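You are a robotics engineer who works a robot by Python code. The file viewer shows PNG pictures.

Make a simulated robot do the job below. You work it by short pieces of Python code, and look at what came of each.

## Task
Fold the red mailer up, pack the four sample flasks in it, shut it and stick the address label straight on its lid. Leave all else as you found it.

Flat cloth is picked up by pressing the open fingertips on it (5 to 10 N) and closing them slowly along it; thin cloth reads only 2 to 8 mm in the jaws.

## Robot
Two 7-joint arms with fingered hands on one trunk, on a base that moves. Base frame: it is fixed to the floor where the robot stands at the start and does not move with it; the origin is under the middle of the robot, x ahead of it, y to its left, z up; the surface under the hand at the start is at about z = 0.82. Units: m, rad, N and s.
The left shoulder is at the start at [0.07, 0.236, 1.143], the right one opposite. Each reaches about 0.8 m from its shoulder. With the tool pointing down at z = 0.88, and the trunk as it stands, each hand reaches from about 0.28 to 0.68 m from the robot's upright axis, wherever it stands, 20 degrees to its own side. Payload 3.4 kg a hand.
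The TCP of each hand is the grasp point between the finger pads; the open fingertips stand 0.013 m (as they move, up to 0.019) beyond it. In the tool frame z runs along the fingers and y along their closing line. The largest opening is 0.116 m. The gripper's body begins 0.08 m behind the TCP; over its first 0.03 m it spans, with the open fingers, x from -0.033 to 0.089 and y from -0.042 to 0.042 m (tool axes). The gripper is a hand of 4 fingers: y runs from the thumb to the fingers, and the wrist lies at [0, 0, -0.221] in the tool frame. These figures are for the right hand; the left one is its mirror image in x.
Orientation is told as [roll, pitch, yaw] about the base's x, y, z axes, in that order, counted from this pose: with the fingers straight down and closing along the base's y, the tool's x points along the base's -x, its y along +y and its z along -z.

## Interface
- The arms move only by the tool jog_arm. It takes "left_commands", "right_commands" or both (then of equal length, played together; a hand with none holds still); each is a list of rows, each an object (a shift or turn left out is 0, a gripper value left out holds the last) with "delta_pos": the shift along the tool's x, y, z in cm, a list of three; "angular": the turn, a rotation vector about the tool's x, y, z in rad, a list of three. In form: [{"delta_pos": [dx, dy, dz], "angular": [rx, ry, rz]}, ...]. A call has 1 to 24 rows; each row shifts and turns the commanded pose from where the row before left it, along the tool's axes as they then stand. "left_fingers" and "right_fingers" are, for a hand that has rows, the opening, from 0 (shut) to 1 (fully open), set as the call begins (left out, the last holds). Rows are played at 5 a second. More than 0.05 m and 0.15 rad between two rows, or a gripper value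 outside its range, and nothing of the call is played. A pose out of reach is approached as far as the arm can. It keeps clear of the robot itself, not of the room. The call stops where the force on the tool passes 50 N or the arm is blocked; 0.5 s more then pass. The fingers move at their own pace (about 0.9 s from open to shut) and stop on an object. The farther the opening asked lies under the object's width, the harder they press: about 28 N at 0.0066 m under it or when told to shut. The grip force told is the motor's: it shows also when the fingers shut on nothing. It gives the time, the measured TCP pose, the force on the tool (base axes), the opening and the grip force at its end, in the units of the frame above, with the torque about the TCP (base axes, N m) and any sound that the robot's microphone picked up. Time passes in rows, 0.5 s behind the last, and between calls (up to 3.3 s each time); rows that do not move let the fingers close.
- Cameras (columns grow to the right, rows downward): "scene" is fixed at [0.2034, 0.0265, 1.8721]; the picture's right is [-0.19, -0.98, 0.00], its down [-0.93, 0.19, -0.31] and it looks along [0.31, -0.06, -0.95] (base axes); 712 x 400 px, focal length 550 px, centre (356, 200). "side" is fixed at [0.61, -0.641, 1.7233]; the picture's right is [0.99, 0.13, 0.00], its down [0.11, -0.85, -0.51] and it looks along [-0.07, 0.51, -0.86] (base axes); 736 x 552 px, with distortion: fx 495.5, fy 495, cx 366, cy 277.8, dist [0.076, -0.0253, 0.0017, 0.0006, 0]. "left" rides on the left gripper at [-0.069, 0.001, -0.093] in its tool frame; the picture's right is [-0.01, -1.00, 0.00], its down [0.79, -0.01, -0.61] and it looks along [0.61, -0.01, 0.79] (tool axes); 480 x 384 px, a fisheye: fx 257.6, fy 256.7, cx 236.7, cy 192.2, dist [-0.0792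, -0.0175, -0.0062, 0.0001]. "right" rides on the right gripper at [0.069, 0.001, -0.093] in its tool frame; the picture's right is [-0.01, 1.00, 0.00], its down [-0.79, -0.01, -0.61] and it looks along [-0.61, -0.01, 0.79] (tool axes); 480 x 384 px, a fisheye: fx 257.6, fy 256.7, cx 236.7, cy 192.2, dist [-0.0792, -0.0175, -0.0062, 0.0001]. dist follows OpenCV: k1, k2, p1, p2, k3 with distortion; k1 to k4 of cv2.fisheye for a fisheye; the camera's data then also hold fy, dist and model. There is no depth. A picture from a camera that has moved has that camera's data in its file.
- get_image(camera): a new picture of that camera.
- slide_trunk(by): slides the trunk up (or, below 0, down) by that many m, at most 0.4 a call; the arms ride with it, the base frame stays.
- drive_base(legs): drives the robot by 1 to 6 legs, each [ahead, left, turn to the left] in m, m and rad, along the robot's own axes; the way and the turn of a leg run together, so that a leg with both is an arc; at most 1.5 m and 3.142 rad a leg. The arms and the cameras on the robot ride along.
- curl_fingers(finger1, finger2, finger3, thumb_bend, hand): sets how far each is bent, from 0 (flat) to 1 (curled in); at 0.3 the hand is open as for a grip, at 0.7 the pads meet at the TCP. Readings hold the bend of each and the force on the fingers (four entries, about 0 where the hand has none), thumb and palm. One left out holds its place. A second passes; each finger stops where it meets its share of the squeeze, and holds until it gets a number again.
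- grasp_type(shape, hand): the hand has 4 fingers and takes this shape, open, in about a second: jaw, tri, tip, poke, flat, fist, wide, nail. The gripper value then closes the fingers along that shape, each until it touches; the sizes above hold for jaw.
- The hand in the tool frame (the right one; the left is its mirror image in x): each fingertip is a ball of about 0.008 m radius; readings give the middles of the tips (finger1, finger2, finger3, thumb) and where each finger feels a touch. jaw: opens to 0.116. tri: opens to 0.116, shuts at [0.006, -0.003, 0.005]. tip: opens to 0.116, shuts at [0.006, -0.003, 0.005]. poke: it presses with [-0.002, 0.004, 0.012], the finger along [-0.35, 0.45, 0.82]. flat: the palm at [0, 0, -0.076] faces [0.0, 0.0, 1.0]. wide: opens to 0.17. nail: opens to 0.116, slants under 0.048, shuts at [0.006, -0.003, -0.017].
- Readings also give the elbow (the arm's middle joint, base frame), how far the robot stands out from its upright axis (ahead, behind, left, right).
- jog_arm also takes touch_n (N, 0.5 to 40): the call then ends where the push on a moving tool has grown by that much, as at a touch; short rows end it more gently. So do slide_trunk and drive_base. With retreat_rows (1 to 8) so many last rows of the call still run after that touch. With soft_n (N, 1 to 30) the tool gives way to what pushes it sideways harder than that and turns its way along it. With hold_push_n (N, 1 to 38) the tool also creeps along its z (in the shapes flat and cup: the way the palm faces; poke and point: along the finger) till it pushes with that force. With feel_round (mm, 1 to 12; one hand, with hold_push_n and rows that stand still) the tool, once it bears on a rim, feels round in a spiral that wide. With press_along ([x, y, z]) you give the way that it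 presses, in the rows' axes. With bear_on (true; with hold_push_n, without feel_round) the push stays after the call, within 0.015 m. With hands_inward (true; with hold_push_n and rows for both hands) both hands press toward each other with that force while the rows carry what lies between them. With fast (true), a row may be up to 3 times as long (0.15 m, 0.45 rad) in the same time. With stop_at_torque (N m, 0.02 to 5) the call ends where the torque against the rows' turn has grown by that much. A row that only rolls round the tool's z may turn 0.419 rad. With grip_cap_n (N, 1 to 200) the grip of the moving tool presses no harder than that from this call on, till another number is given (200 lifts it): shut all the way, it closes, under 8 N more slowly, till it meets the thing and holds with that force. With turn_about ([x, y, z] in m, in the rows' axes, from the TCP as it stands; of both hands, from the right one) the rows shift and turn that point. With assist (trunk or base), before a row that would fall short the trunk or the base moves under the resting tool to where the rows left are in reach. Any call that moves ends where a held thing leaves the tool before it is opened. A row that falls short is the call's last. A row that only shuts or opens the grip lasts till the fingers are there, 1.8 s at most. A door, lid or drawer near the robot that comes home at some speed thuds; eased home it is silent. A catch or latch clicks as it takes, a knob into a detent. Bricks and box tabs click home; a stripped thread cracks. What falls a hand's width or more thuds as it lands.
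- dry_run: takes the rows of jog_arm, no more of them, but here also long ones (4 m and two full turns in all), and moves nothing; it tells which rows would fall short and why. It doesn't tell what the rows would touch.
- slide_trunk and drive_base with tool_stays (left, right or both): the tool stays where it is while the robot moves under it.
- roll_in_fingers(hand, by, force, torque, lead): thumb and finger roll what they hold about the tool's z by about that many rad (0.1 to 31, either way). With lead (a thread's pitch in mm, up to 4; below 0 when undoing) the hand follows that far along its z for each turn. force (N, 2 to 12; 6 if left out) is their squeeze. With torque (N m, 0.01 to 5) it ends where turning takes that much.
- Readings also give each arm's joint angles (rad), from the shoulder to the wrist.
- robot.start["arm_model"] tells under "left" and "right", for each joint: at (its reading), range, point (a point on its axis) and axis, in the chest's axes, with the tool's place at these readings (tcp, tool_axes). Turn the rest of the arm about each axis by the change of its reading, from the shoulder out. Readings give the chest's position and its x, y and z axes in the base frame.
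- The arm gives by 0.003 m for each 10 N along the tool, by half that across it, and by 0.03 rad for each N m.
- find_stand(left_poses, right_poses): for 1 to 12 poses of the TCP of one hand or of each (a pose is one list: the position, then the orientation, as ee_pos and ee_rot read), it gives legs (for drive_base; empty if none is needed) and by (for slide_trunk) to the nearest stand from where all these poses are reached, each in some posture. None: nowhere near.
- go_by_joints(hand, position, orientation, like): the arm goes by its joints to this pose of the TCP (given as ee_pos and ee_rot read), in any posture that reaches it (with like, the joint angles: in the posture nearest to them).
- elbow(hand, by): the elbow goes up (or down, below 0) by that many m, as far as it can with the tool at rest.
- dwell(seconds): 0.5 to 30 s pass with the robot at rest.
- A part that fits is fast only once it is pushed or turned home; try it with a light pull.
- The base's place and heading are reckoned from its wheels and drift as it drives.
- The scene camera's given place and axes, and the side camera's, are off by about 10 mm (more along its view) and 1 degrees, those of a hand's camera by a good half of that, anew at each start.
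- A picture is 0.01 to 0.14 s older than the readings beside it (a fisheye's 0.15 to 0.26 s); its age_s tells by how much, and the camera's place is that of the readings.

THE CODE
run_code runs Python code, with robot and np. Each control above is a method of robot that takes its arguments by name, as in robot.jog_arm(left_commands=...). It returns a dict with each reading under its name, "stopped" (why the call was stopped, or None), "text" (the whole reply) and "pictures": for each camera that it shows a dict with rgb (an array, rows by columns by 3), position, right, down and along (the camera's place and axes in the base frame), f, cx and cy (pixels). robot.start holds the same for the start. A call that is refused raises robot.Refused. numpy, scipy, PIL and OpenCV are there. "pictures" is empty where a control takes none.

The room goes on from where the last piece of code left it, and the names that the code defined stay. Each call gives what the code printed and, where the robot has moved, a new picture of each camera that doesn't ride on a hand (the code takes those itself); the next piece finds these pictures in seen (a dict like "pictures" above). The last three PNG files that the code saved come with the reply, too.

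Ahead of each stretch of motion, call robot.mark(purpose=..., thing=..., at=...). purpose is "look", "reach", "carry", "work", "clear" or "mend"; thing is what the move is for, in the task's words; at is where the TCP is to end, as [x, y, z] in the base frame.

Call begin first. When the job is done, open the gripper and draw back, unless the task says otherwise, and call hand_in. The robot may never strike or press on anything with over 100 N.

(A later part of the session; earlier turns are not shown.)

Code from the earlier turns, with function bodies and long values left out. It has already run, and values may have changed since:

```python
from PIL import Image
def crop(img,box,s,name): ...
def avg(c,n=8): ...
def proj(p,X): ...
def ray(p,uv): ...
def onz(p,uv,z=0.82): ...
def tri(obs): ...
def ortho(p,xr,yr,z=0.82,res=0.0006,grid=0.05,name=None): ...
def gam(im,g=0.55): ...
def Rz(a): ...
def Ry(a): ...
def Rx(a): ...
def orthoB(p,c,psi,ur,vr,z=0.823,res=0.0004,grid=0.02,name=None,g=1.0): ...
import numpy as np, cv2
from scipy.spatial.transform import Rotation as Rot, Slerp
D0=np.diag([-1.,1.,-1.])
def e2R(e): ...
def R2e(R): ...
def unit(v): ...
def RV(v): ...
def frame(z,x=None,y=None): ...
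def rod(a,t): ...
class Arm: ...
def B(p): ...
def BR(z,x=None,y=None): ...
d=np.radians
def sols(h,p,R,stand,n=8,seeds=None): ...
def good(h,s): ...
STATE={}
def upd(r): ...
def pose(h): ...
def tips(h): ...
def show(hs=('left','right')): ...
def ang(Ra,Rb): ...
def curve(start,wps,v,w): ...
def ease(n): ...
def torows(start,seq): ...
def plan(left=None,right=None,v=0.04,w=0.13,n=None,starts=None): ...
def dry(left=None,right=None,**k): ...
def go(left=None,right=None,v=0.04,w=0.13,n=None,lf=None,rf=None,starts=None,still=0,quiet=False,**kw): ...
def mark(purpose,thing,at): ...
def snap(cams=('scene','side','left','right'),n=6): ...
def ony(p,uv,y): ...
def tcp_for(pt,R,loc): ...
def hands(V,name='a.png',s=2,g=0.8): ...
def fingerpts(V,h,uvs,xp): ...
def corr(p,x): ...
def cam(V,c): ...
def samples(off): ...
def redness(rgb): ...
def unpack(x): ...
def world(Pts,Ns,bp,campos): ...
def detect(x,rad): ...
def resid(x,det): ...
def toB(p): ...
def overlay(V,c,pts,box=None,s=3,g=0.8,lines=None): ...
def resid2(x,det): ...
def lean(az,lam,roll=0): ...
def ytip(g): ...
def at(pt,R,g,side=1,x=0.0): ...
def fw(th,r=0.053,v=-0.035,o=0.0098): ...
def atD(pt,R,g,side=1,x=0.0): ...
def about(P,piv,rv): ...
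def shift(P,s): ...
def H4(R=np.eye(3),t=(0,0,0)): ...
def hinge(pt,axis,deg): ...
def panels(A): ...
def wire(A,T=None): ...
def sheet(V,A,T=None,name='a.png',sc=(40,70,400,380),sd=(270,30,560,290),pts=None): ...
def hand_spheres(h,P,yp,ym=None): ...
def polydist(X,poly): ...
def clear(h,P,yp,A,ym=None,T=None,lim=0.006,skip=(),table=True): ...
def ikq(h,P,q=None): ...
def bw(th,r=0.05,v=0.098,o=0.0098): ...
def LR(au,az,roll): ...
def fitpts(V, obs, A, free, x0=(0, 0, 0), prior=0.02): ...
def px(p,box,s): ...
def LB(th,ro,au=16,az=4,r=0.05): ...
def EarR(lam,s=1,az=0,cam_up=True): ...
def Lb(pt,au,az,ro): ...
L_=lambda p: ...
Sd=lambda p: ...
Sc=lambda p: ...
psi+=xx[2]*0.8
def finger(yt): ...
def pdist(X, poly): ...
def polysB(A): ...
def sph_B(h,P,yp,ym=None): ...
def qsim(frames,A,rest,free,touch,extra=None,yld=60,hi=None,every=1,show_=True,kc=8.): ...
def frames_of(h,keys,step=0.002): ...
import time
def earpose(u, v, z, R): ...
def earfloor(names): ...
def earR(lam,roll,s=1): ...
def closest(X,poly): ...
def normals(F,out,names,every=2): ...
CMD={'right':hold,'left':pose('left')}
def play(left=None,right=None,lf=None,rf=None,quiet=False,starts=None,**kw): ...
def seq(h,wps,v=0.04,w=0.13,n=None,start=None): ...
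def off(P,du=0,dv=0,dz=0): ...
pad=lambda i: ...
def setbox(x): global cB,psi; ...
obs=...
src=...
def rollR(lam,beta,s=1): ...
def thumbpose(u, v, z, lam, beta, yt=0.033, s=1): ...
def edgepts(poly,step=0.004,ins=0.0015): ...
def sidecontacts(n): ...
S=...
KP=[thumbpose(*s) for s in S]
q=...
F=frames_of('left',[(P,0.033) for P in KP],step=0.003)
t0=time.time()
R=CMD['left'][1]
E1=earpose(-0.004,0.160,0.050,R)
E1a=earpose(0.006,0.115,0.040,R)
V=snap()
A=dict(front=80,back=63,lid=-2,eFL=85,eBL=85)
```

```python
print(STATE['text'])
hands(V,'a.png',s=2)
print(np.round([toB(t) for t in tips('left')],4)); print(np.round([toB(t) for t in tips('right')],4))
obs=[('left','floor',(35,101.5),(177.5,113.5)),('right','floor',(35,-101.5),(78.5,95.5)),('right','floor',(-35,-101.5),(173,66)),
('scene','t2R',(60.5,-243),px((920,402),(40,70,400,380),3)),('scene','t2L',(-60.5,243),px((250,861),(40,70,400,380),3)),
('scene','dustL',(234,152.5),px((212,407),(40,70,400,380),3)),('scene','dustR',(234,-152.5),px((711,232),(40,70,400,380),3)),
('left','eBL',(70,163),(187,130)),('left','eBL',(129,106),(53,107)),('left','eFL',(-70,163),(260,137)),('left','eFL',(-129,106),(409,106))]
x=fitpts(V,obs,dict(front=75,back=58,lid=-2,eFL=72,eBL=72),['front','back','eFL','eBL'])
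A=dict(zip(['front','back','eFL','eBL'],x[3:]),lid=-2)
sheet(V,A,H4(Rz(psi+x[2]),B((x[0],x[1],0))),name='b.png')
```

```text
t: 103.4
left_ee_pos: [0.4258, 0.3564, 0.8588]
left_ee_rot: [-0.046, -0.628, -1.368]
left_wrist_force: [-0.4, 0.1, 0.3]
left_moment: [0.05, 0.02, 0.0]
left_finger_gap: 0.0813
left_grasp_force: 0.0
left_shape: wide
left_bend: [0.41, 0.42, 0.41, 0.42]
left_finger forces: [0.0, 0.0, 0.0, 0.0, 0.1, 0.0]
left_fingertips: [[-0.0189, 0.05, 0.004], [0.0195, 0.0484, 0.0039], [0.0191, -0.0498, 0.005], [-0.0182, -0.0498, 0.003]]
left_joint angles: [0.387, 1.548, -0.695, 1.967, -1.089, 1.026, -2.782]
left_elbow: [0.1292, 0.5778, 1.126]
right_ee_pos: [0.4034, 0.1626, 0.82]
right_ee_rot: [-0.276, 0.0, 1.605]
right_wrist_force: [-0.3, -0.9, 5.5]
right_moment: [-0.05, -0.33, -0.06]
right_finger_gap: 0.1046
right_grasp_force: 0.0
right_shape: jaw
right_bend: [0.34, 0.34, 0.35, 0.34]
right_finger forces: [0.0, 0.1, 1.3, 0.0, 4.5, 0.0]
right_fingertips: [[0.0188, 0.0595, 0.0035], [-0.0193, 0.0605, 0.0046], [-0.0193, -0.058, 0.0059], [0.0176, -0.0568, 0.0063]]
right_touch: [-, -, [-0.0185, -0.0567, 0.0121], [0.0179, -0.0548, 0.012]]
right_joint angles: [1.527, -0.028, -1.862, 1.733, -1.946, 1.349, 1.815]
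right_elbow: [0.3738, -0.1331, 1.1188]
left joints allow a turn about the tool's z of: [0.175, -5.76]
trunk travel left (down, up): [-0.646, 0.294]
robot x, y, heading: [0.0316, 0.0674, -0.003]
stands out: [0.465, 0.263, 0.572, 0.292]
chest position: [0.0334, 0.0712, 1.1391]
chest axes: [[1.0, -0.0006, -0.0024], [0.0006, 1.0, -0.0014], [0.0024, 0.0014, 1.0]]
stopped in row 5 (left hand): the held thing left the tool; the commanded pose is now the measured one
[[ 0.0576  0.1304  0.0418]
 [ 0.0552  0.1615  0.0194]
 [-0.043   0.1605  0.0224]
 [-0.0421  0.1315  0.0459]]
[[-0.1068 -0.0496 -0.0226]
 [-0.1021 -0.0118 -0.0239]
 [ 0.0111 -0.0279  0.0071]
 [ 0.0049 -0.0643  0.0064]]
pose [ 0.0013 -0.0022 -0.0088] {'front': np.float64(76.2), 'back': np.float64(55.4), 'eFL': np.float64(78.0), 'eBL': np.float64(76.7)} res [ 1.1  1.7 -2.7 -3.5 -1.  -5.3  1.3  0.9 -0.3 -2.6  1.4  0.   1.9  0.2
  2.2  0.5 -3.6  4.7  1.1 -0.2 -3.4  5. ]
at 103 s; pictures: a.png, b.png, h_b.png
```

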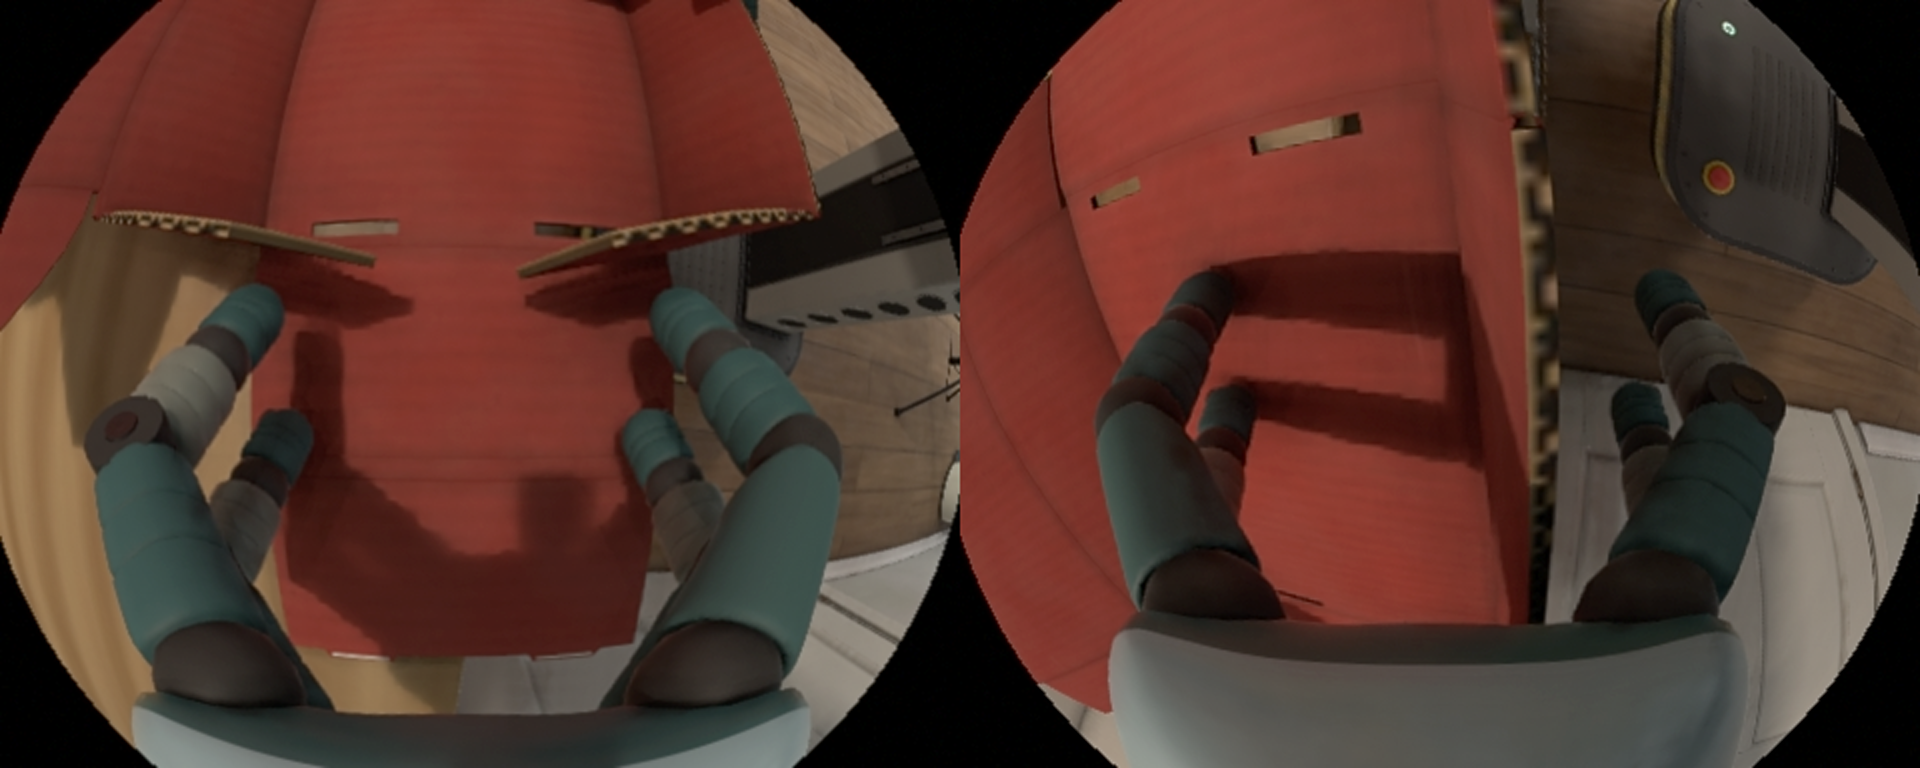

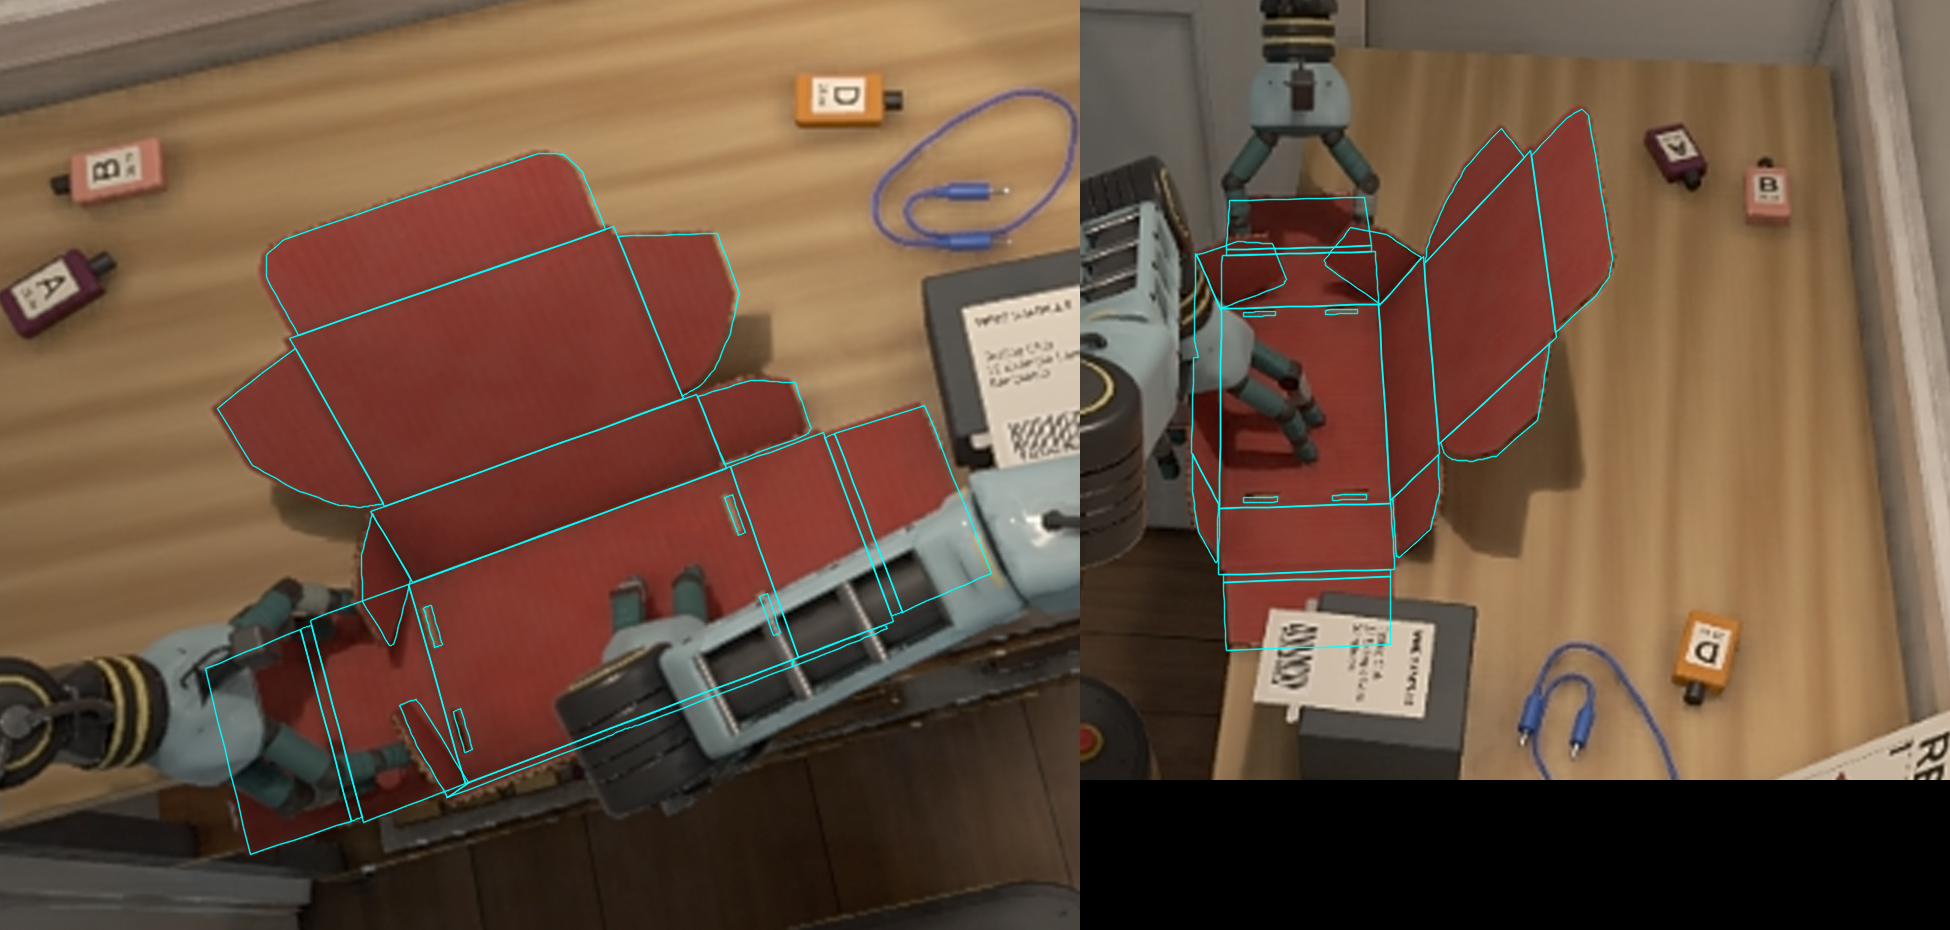

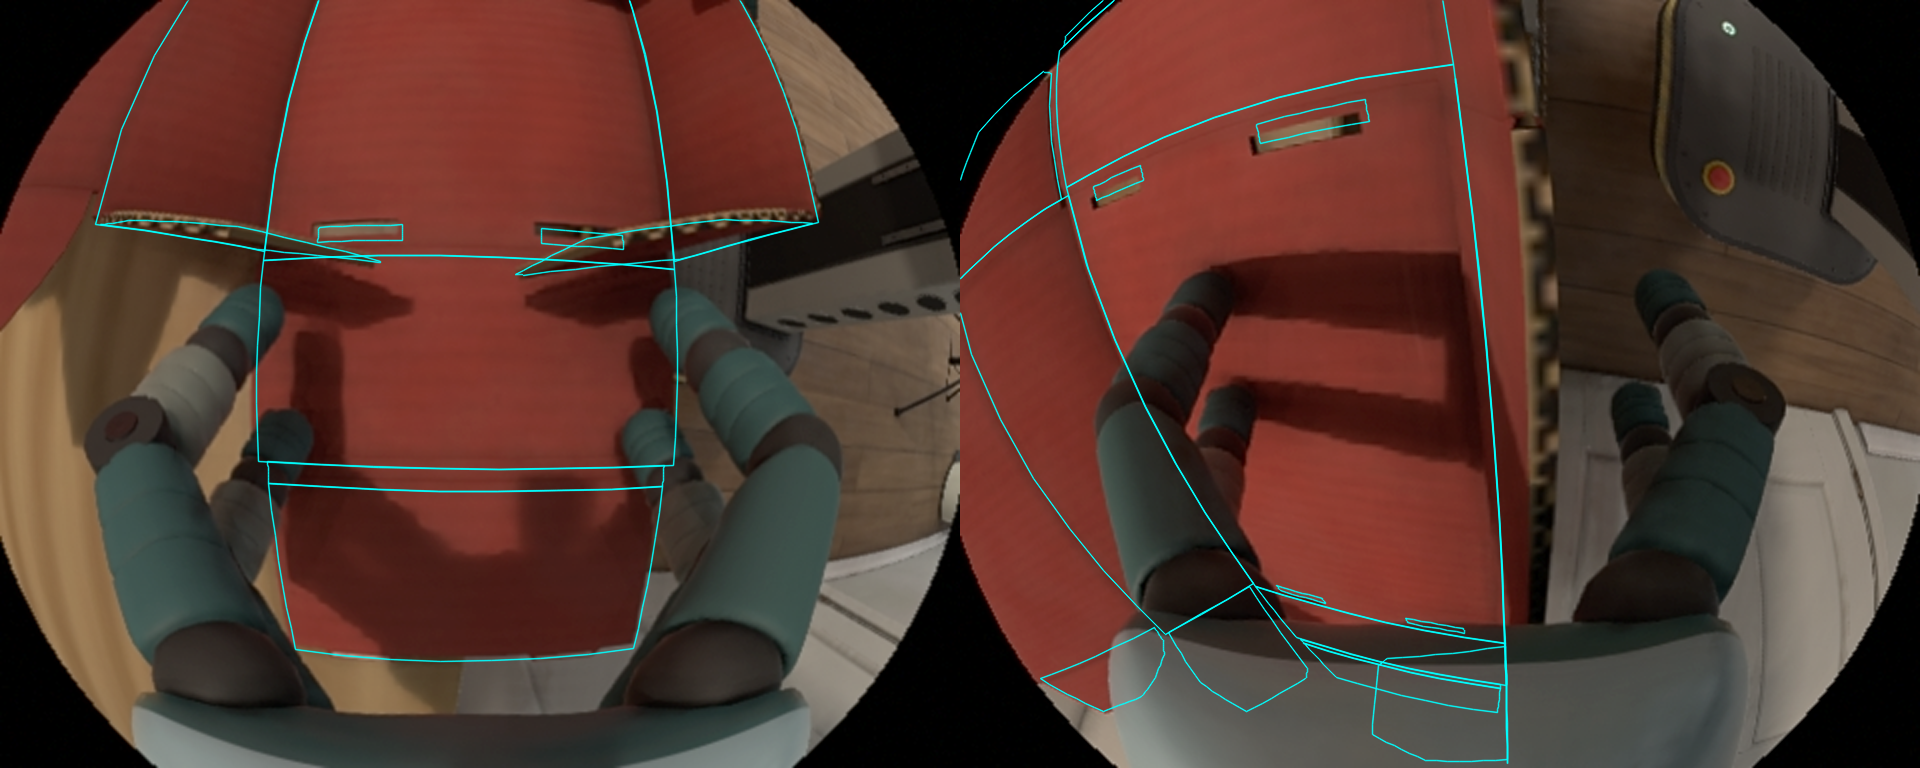

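```python
setbox(np.array([0.0003,-0.0003,-0.002]))
A=dict(front=75,back=55.5,lid=-2,eFL=77,eBL=76)
P0=CMD['left']; R0=P0[1]
Rs=rollR(12,45); sl=Slerp([0,1],Rot.from_matrix([R0,Rs])); print('turn',np.degrees(ang(R0,Rs)))
def thumbR(u,v,z,R,yt=0.033,s=1): return (B([u,s*v,z])-R@np.array([-0.019,-s*yt,0.005]),R)
pre=[thumbR(-0.045,0.165,0.060,sl(0.25).as_matrix()),thumbR(-0.070,0.195,0.055,sl(0.6).as_matrix()),thumbR(-0.086,0.210,0.015,sl(0.88).as_matrix()),thumbpose(-0.078,0.213,-0.025,12,45),thumbpose(-0.046,0.213,-0.036,12,45)]
S=[(-0.036,0.212,-0.005,20,44),(-0.024,0.204,0.038,36,38),(-0.008,0.178,0.078,56,24),(0.004,0.140,0.095,66,10),(0.007,0.094,0.101,66,5)]
KP=[thumbpose(*s) for s in S]
sq=seq('left',pre+KP,v=0.022,w=0.14); print(len(sq))
q=None
for i,P in enumerate(sq):
    q,e,el,wr=ikq('left',P,q); th=toB(P[0]+P[1]@np.array([-0.019,-0.033,0.005]))
    print(i,np.round(th,3),np.round(q,2),round(e,4),np.round(el,2),np.round(wr,2),clear('left',P,0.033,A,lim=0.008,skip=('sL','t1L','t2L') if i>19 else ()))
```

```text
box [0.4447 0.2091 0.823 ] 0.173
turn 91.71159690600672
25
0 [-0.03   0.138  0.049] [ 0.36  1.65 -0.72  2.   -0.99  0.92 -2.8 ] 0.0001 [0.12 0.58 1.15] [0.39 0.5  1.04] 
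1 [-0.037  0.152  0.056] [ 0.35  1.83 -0.81  2.08 -0.8   0.75 -2.87] 0.0001 [0.1  0.58 1.19] [0.36 0.51 1.04] 
2 [-0.043  0.163  0.06 ] [ 0.39  1.95 -0.95  2.15 -0.65  0.62 -2.93] 0.0001 [0.09 0.57 1.22] [0.33 0.52 1.04] 
3 [-0.05   0.171  0.06 ] [ 0.46  2.04 -1.08  2.22 -0.54  0.51 -2.97] 0.0 [0.07 0.56 1.24] [0.3  0.52 1.04] 
4 [-0.056  0.18   0.06 ] [ 0.55  2.1  -1.23  2.28 -0.47  0.41 -2.99] 0.0002 [0.05 0.56 1.24] [0.27 0.52 1.04] 
5 [-0.063  0.187  0.058] [ 0.65  2.16 -1.38  2.35 -0.43  0.32 -2.99] 0.0001 [0.03 0.55 1.24] [0.24 0.52 1.03] 
6 [-0.068  0.194  0.056] [ 0.73  2.21 -1.52  2.41 -0.4   0.22 -2.99] 0.0001 [0.01 0.54 1.24] [0.22 0.51 1.03] 
7 [-0.075  0.199  0.051] [ 0.82  2.26 -1.67  2.47 -0.38  0.12 -2.99] 0.0001 [-0.01  0.54  1.24] [0.19 0.5  1.02] 
8 [-0.083  0.204  0.039] [ 0.93  2.28 -1.86  2.5  -0.4   0.02 -2.99] 0.0008 [-0.03  0.53  1.23] [0.17 0.49 1.  ] 
9 [-0.087  0.209  0.023] [ 1.08  2.29 -2.07  2.5  -0.43 -0.07 -2.98] 0.0042 [-0.05  0.53  1.2 ] [0.16 0.48 0.98] 
10 [-0.084  0.211  0.004] [ 1.2   2.26 -2.25  2.5  -0.45 -0.22 -2.97] 0.0022 [-0.05  0.53  1.18] [0.15 0.46 0.96] 
11 [-0.08   0.212 -0.02 ] [ 1.36  2.22 -2.44  2.47 -0.5  -0.35 -2.93] 0.0001 [-0.05  0.54  1.15] [0.15 0.44 0.94] 
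12 [-0.067  0.213 -0.032] [ 1.44  2.16 -2.51  2.43 -0.49 -0.41 -2.9 ] 0.0 [-0.04  0.54  1.13] [0.16 0.44 0.93] 
13 [-0.045  0.213 -0.035] [ 1.47  2.07 -2.49  2.38 -0.42 -0.43 -2.88] 0.0 [-0.02  0.56  1.13] [0.18 0.44 0.92] thd-t2L:0 thp-t2L:4
14 [-0.037  0.212 -0.011] [ 1.37  2.1  -2.32  2.4  -0.29 -0.29 -2.88] 0.0001 [-0.02  0.55  1.14] [0.19 0.46 0.94] thd-t2L:-10 tht-t2L:-0
15 [-0.031  0.21   0.012] [ 1.23  2.1  -2.13  2.39 -0.13 -0.13 -2.86] 0.0001 [-0.02  0.55  1.16] [0.2  0.48 0.96] f3d-t2L:-5 f3t-t2L:-0 tht-t2L:4
16 [-0.026  0.206  0.032] [ 1.08  2.09 -1.94  2.36 -0.01  0.03 -2.81] 0.0001 [-0.    0.56  1.18] [0.21 0.5  0.97] f3t-t2L:4
17 [-0.021  0.2    0.048] [ 0.92  2.07 -1.76  2.31  0.06  0.19 -2.72] 0.0 [0.01 0.56 1.2 ] [0.22 0.51 0.98] f1t-t2L:0 f2d-t2L:-4 f2t-t2L:0
18 [-0.016  0.192  0.062] [ 0.8   2.03 -1.61  2.24  0.07  0.36 -2.6 ] 0.0 [0.03 0.56 1.21] [0.24 0.53 0.99] f1t-t2L:6 f2d-t2L:-4 f2t-t2L:-8
19 [-0.01   0.182  0.074] [ 0.73  1.99 -1.51  2.17  0.06  0.51 -2.49] 0.0 [0.05 0.57 1.2 ] [0.26 0.54 0.99] f2d-t2L:5 f2t-t2L:3
20 [-0.004  0.169  0.084] [ 0.67  1.92 -1.41  2.09  0.02  0.65 -2.37] 0.0 [0.06 0.57 1.19] [0.28 0.55 0.99] 
21 [0.002 0.151 0.092] [ 0.62  1.82 -1.31  2.   -0.05  0.78 -2.24] 0.0 [0.08 0.58 1.18] [0.31 0.55 0.98] 
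22 [0.005 0.131 0.097] [ 0.61  1.75 -1.24  1.96 -0.12  0.84 -2.13] 0.0 [0.1  0.58 1.16] [0.34 0.54 0.98] 
23 [0.007 0.108 0.1  ] [ 0.61  1.7  -1.19  1.98 -0.2   0.83 -2.03] 0.0 [0.1  0.58 1.15] [0.35 0.52 0.98] f2t-eFL:5
24 [0.007 0.094 0.101] [ 0.61  1.67 -1.17  1.98 -0.25  0.82 -1.97] 0.0 [0.11 0.58 1.14] [0.36 0.51 0.99] f2d-eFL:4 f2t-eFL:-8 f1t-eBL:6
at 103 s; pictures: none, as the robot has not moved
```

```python
Rs=rollR(26,36); sl=Slerp([0,1],Rot.from_matrix([R0,Rs])); print('turn',np.degrees(ang(R0,Rs)))
pre=[thumbR(-0.042,0.168,0.056,sl(0.3).as_matrix()),thumbR(-0.066,0.197,0.052,sl(0.65).as_matrix()),thumbR(-0.082,0.210,0.018,sl(0.92).as_matrix()),thumbpose(-0.078,0.213,-0.025,26,36),thumbpose(-0.048,0.213,-0.040,26,36)]
S=[(-0.038,0.212,-0.010,30,36),(-0.027,0.204,0.034,42,32),(-0.010,0.180,0.076,58,21),(0.003,0.142,0.095,66,10),(0.007,0.096,0.102,66,5)]
KP=[thumbpose(*s) for s in S]
sq=seq('left',pre+KP,v=0.022,w=0.14); print(len(sq))
q=None
for i,P in enumerate(sq):
    q,e,el,wr=ikq('left',P,q); th=toB(P[0]+P[1]@np.array([-0.019,-0.033,0.005]))
    print(i,np.round(th,3),np.round(q,2),round(e,4),np.round(el,2),np.round(wr,2),clear('left',P,0.033,A,lim=0.008,skip=('sL','t1L','t2L') if i>14 else ()))
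rr=robot.dry_run(left_commands=torows(CMD['left'],sq)[:24]); print(rr['text'])
F=frames_of('left',[(P,0.033) for P in sq[11:]],step=0.003)
out,rest=qsim(F,A,A,['sL','t1L','t2L'],['sL','t1L','t2L'],None,show_=False,kc=4.,hi=dict(sL=91))
for i in range(0,len(F),4):
    X,r,N=F[i]; Pn=polysB(out[i]); s=[]
    for n in ('sL','t2L'):
        g=pdist(X,Pn[n])-r-0.0015; j=g.argmin(); c=closest(X[j],Pn[n])
        s.append('%s %s gap %.1f at %s n=%s'%(n,N[j],g[j]*1000,np.round(c,3),np.round(unit(c-X[j]),2)) if g[j]<0.003 else '')
    print(i,'%.0f %.0f %.0f'%(out[i]['sL'],out[i]['t1L'],out[i]['t2L']),' | '.join(s))
```

```text
turn 92.2988742317753
25
0 [-0.028  0.138  0.047] [ 0.36  1.63 -0.72  1.98 -1.    0.95 -2.79] 0.0 [0.12 0.58 1.14] [0.4  0.5  1.04] 
1 [-0.033  0.15   0.051] [ 0.34  1.76 -0.78  2.02 -0.83  0.82 -2.83] 0.0001 [0.11 0.58 1.18] [0.37 0.51 1.04] 
2 [-0.038  0.16   0.054] [ 0.36  1.87 -0.89  2.07 -0.68  0.71 -2.87] 0.0 [0.1  0.57 1.2 ] [0.35 0.52 1.04] 
3 [-0.043  0.169  0.056] [ 0.4   1.95 -1.    2.12 -0.55  0.62 -2.9 ] 0.0 [0.08 0.57 1.22] [0.32 0.53 1.03] 
4 [-0.048  0.177  0.057] [ 0.45  2.02 -1.11  2.17 -0.44  0.54 -2.93] 0.0 [0.07 0.56 1.23] [0.3  0.54 1.03] 
5 [-0.054  0.185  0.056] [ 0.5   2.08 -1.23  2.22 -0.34  0.48 -2.96] 0.0 [0.06 0.56 1.24] [0.27 0.54 1.03] 
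6 [-0.06   0.192  0.054] [ 0.56  2.12 -1.35  2.27 -0.26  0.41 -2.97] 0.0 [0.04 0.55 1.24] [0.25 0.53 1.02] 
7 [-0.066  0.197  0.052] [ 0.62  2.16 -1.46  2.32 -0.18  0.33 -2.98] 0.0 [0.03 0.55 1.25] [0.23 0.53 1.02] 
8 [-0.074  0.201  0.045] [ 0.7   2.2  -1.59  2.37 -0.13  0.26 -2.99] 0.0001 [0.01 0.55 1.24] [0.2  0.52 1.01] 
9 [-0.081  0.206  0.034] [ 0.81  2.21 -1.75  2.41 -0.1   0.17 -2.99] 0.0001 [-0.    0.54  1.23] [0.18 0.51 1.  ] 
10 [-0.082  0.21   0.02 ] [ 0.92  2.21 -1.91  2.43 -0.07  0.07 -2.99] 0.0001 [-0.02  0.54  1.22] [0.17 0.5  0.98] 
11 [-0.08   0.211 -0.002] [ 1.05  2.17 -2.06  2.4  -0.08  0.   -2.99] 0.0001 [-0.02  0.55  1.19] [0.17 0.49 0.96] 
12 [-0.078  0.213 -0.024] [ 1.21  2.14 -2.24  2.36 -0.09 -0.05 -2.99] 0.0002 [-0.02  0.55  1.17] [0.17 0.48 0.94] 
13 [-0.061  0.213 -0.037] [ 1.29  2.06 -2.29  2.3  -0.08 -0.08 -2.97] 0.0001 [-0.01  0.56  1.15] [0.18 0.49 0.93] 
14 [-0.045  0.213 -0.036] [ 1.29  2.   -2.25  2.26 -0.04 -0.07 -2.95] 0.0 [0.   0.56 1.15] [0.2  0.49 0.93] thd-t2L:-5 thp-t2L:1
15 [-0.038  0.212 -0.01 ] [ 1.13  2.02 -2.07  2.29  0.02 -0.01 -2.92] 0.0001 [0.01 0.56 1.17] [0.2  0.5  0.95] 
16 [-0.032  0.209  0.012] [ 0.96  2.03 -1.87  2.27  0.09  0.14 -2.85] 0.0001 [0.02 0.56 1.19] [0.21 0.51 0.96] 
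17 [-0.027  0.204  0.034] [ 0.85  2.03 -1.73  2.24  0.12  0.27 -2.75] 0.0 [0.03 0.56 1.2 ] [0.22 0.53 0.97] 
18 [-0.02   0.196  0.053] [ 0.72  2.01 -1.57  2.18  0.1   0.44 -2.61] 0.0001 [0.04 0.57 1.21] [0.24 0.54 0.98] 
19 [-0.013  0.185  0.07 ] [ 0.66  1.96 -1.46  2.11  0.07  0.59 -2.49] 0.0 [0.06 0.57 1.2 ] [0.26 0.55 0.98] 
20 [-0.006  0.171  0.082] [ 0.62  1.9  -1.37  2.05  0.03  0.71 -2.37] 0.0 [0.07 0.57 1.19] [0.29 0.56 0.98] 
21 [0.    0.152 0.092] [ 0.59  1.82 -1.28  1.99 -0.04  0.8  -2.25] 0.0 [0.08 0.58 1.18] [0.32 0.55 0.98] 
22 [0.005 0.132 0.097] [ 0.57  1.75 -1.21  1.96 -0.11  0.84 -2.14] 0.0 [0.1  0.58 1.16] [0.34 0.54 0.98] 
23 [0.007 0.11  0.101] [ 0.57  1.71 -1.16  1.97 -0.19  0.83 -2.04] 0.0 [0.1  0.58 1.15] [0.35 0.52 0.98] f2t-eFL:6
24 [0.007 0.096 0.102] [ 0.57  1.67 -1.13  1.98 -0.24  0.82 -1.98] 0.0 [0.11 0.58 1.15] [0.36 0.51 0.99] f2d-eFL:6 f2t-eFL:-6 f1t-eBL:6
every row is in reach
left fingertips at the last pose, as now bent (base frame): [[0.424, 0.351, 0.849], [0.387, 0.34, 0.848], [0.394, 0.3, 0.938], [0.429, 0.311, 0.94]]
0 0 0 0  | 
4 0 0 0  | 
8 0 0 0  | 
12 0 0 0  | 
16 0 0 0  | 
20 0 0 0  | t2L thd gap -0.0 at [-0.062  0.214 -0.001] n=[ 0.91 -0.05  0.4 ]
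24 8 3 3  | t2L thp gap -0.1 at [-0.062  0.213  0.017] n=[ 0.79 -0.18  0.58]
28 13 5 5  | t2L thp gap -0.1 at [-0.062  0.212  0.029] n=[ 0.57 -0.34  0.75]
32 17 7 6  | t2L thp gap -0.1 at [-0.062  0.211  0.04 ] n=[ 0.34 -0.49  0.8 ]
36 19 9 8  | t2L thp gap -0.1 at [-0.061  0.21   0.049] n=[ 0.11 -0.6   0.8 ]
40 21 11 9  | t2L thp gap -0.1 at [-0.06   0.211  0.057] n=[ 0.   -0.66  0.75]
44 23 12 11  | t2L thp gap -0.1 at [-0.057  0.21   0.066] n=[ 0.   -0.72  0.69]
48 25 14 12  | t2L thp gap -0.1 at [-0.054  0.21   0.073] n=[ 0.   -0.77  0.64]
52 26 15 13  | t2L thp gap -0.1 at [-0.052  0.209  0.081] n=[-0.   -0.81  0.59]
56 25 17 16  | t2L thp gap -0.1 at [-0.048  0.206  0.083] n=[ 0.   -0.99  0.12]
60 31 13 11  | t2L f3d gap -0.1 at [-0.062  0.187  0.062] n=[ 0.45 -0.75  0.49]
64 34 14 12  | t2L f3d gap -0.1 at [-0.062  0.183  0.07 ] n=[ 0.17 -0.86  0.48]
68 40 12 9  | t2L f3t gap -0.2 at [-0.051  0.169  0.058] n=[ 0.   -0.88  0.48]
72 45 13 9  | t2L f3t gap -0.3 at [-0.048  0.165  0.065] n=[ 0.   -0.92  0.39]
76 48 15 11  | t2L f3t gap -0.3 at [-0.046  0.16   0.07 ] n=[ 0.   -0.96  0.27]
80 52 17 13  | t2L f3t gap -0.3 at [-0.044  0.154  0.075] n=[-0.   -0.99  0.15]
84 55 20 15  | t2L f3t gap -0.3 at [-0.041  0.149  0.079] n=[-0.   -1.    0.01]
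88 57 22 17  | t2L f3t gap -0.3 at [-0.039  0.142  0.082] n=[ 0.   -0.99 -0.12]
92 59 26 21  | t2L f3t gap -0.4 at [-0.037  0.136  0.085] n=[-0.   -0.96 -0.28]
96 59 32 26  | t2L f3t gap -0.4 at [-0.035  0.129  0.087] n=[ 0.   -0.89 -0.46]
100 48 44 39 sL f2t gap 1.1 at [-0.033  0.148  0.041] n=[-0.   -0.74  0.67] | t2L f3t gap -0.4 at [-0.033  0.122  0.088] n=[ 0.   -0.75 -0.66]
104 55 42 38 sL f2t gap -0.1 at [-0.032  0.139  0.041] n=[ 0.   -0.82  0.57] | t2L f3t gap -0.4 at [-0.032  0.113  0.09 ] n=[ 0.   -0.71 -0.71]
108 65 38 33 sL f2t gap -0.1 at [-0.031  0.129  0.042] n=[ 0.   -0.91  0.42] | t2L f3t gap -0.4 at [-0.031  0.104  0.092] n=[-0.   -0.68 -0.73]
112 78 32 27 sL f2t gap -0.1 at [-0.031  0.118  0.042] n=[-0.   -0.98  0.21] | t2L f3t gap -0.3 at [-0.031  0.094  0.093] n=[ 0.   -0.69 -0.72]
at 103 s; pictures: scene, side
```

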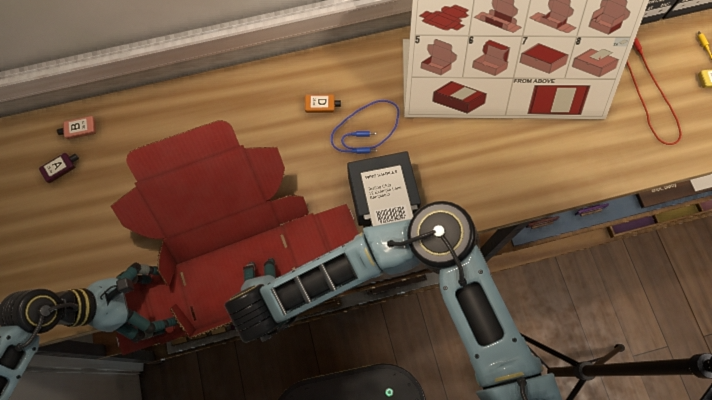

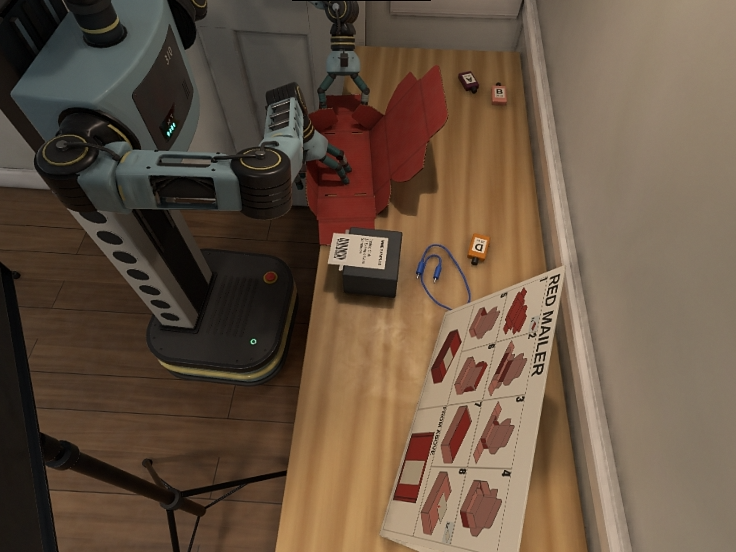

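```python
S=[(-0.048,0.212,-0.008,32,36),(-0.040,0.205,0.036,46,32),(-0.020,0.183,0.080,62,21),(0.000,0.146,0.101,70,9),(0.007,0.104,0.107,70,4)]
KP=[thumbpose(*s) for s in S]
pre[-1]=thumbpose(-0.052,0.213,-0.040,26,36)
sq=seq('left',pre+KP,v=0.022,w=0.14); print(len(sq))
F=frames_of('left',[(P,0.033) for P in sq[11:]],step=0.003)
out,rest=qsim(F,A,A,['sL','t1L','t2L'],['sL','t1L','t2L'],None,show_=False,kc=4.,hi=dict(sL=91))
for i in range(16,len(F),5):
    X,r,N=F[i]; Pn=polysB(out[i]); s=[]
    for n in ('sL','t2L'):
        g=pdist(X,Pn[n])-r-0.0015; j=g.argmin(); c=closest(X[j],Pn[n])
        s.append('%s %s gap %.1f at %s n=%s'%(n,N[j],g[j]*1000,np.round(c,3),np.round(unit(c-X[j]),2)) if g[j]<0.003 else '')
    print(i,'%.0f %.0f %.0f'%(out[i]['sL'],out[i]['t1L'],out[i]['t2L']),' | '.join(s))
for i,P in enumerate(sq):
    if i>=10: print(i,np.round(toB(P[0]+P[1]@np.array([-0.019,-0.033,0.005])),3),clear('left',P,0.033,A,lim=0.008,skip=('sL','t1L','t2L')))
Z={'delta_pos':[0,0,0],'angular':[0,0,0]}
mark('work','red mailer: hold the floor down',pose('right')[0])
r=upd(robot.jog_arm(right_commands=[Z]*3,hold_push_n=20,bear_on=True,press_along=[float(x) for x in pose('right')[1].T@np.array([0,0,-1.])])); show(('right',)); CMD['right']=pose('right')
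mark('reach','red mailer: left side panel',sq[13][0])
r=play(left=sq[:17],lf=0.295)
print(np.round([toB(t) for t in tips('left')],4))
V=snap(); sheet(V,dict(A,sL=20,t1L=8,t2L=8))
```

```text
25
16 0 0 0  | 
21 0 0 0  | t2L thd gap 1.8 at [-0.062  0.214 -0.002] n=[ 0.69 -0.03  0.72]
26 5 2 2  | t2L thd gap -0.0 at [-0.062  0.214  0.01 ] n=[ 0.86 -0.12  0.5 ]
31 10 4 4  | t2L thd gap -0.1 at [-0.062  0.214  0.023] n=[ 0.76 -0.24  0.61]
36 15 7 6  | t2L thd gap -0.1 at [-0.062  0.213  0.036] n=[ 0.59 -0.4   0.7 ]
41 19 10 8  | t2L thp gap -0.1 at [-0.061  0.218  0.053] n=[ 0.95 -0.22  0.22]
46 22 12 11  | t2L thp gap -0.1 at [-0.061  0.215  0.067] n=[ 0.73 -0.51  0.46]
51 24 14 13  | t2L thp gap -0.1 at [-0.06   0.213  0.077] n=[ 0.48 -0.74  0.48]
56 25 15 14  | t2L thd gap -0.1 at [-0.059  0.21   0.08 ] n=[ 0.   -0.93  0.37]
61 28 14 12  | t2L thd gap -0.1 at [-0.051  0.206  0.085] n=[ 0.   -0.9   0.43]
66 37 11 7  | t2L f3t gap -0.2 at [-0.063  0.174  0.056] n=[ 0.22 -0.81  0.55]
71 42 13 10  | t2L f3t gap -0.2 at [-0.061  0.169  0.064] n=[-0.   -0.9   0.43]
76 45 16 12  | t2L f3t gap -0.2 at [-0.058  0.164  0.071] n=[ 0.   -0.96  0.29]
81 48 19 15  | t2L f3t gap -0.3 at [-0.054  0.159  0.078] n=[ 0.   -0.99  0.15]
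86 50 22 18  | t2L f3t gap -0.3 at [-0.049  0.153  0.083] n=[ 0. -1.  0.]
91 52 26 21  | t2L f3t gap -0.3 at [-0.045  0.146  0.088] n=[ 0.   -0.99 -0.15]
96 52 30 26  | t2L f3t gap -0.3 at [-0.041  0.138  0.092] n=[ 0.   -0.95 -0.3 ]
101 51 36 31  | t2L f3t gap -0.3 at [-0.037  0.13   0.095] n=[ 0.   -0.89 -0.46]
106 55 37 33 sL f2t gap -0.0 at [-0.035  0.143  0.046] n=[ 0.   -0.81  0.58] | t2L f3t gap -0.3 at [-0.035  0.12   0.097] n=[-0.   -0.83 -0.56]
111 66 32 28 sL f2t gap -0.1 at [-0.032  0.131  0.046] n=[ 0.   -0.91  0.41] | t2L f3t gap -0.3 at [-0.032  0.109  0.099] n=[ 0.   -0.81 -0.59]
116 78 26 22 sL f2t gap -0.1 at [-0.031  0.119  0.046] n=[-0.   -0.98  0.21] | t2L f3t gap -0.3 at [-0.031  0.098  0.1  ] n=[ 0.   -0.81 -0.58]
10 [-0.083  0.209  0.021] 
11 [-0.08   0.211  0.002] 
12 [-0.078  0.213 -0.021] 
13 [-0.064  0.213 -0.036] 
14 [-0.05   0.213 -0.036] 
15 [-0.048  0.212 -0.009] 
16 [-0.045  0.21   0.015] 
17 [-0.04   0.205  0.036] 
18 [-0.033  0.198  0.056] 
19 [-0.024  0.188  0.073] 
20 [-0.015  0.175  0.086] 
21 [-0.005  0.158  0.096] 
22 [0.002 0.139 0.103] 
23 [0.006 0.118 0.106] 
24 [0.007 0.104 0.107] f2t-eFL:-2
t 104.6 stopped None base [0.0315, 0.0673, -0.003] chest [0.0306, 0.0716, 1.1396]
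  right pos [0.4001, 0.1628, 0.8152] rot [-0.283, -0.003, 1.607] F [-3.5, -0.8, 14.2] M [-0.07, -0.9, -0.05] gap 0.1037 gf 0.0 ff [0.0, 0.0, 4.5, 0.0, 10.0, 0.0]
     q [1.52, -0.03, -1.874, 1.733, -1.962, 1.342, 1.824] elbow [0.37, -0.1321, 1.1182]
  > left_mean force: [0.03, 0.08, -0.25]
  > right_mean force: [-1.83, -0.81, 11.3]
  > right_touch: [-, -, [-0.0185, -0.0601, 0.0106], [0.018, -0.059, 0.0095]]
  > right joints allow a turn about the tool's z of: [1.745, -4.887]
17 rows
t 108.7 stopped None base [0.0315, 0.0673, -0.003] chest [0.0288, 0.0715, 1.1402]
  left pos [0.3397, 0.4247, 0.8094] rot [-0.77, -0.457, 0.576] F [-1.9, -0.1, -2.0] M [0.02, -0.01, 0.02] gap 0.0505 gf 0.2 ff [0.0, 0.0, 0.0, 0.0, 1.7, 0.1]
     q [1.227, 2.112, -2.108, 2.269, -0.407, 0.215, -2.433] elbow [-0.0159, 0.5532, 1.1657]
  > left_touch: [-, -, -, [-0.025, -0.0474, -0.0162]]
  > right_touch: [-, -, [-0.0192, -0.0588, 0.0099], [0.0195, -0.0586, 0.0098]]
  > left joints allow a turn about the tool's z of: [1.222, -6.283]
[[-0.0481  0.2611 -0.0284]
 [-0.0799  0.2478 -0.0455]
 [-0.08    0.1951 -0.0051]
 [-0.0489  0.2091  0.0119]]
at 109 s; pictures: scene, side, a.png, h_a.png
```

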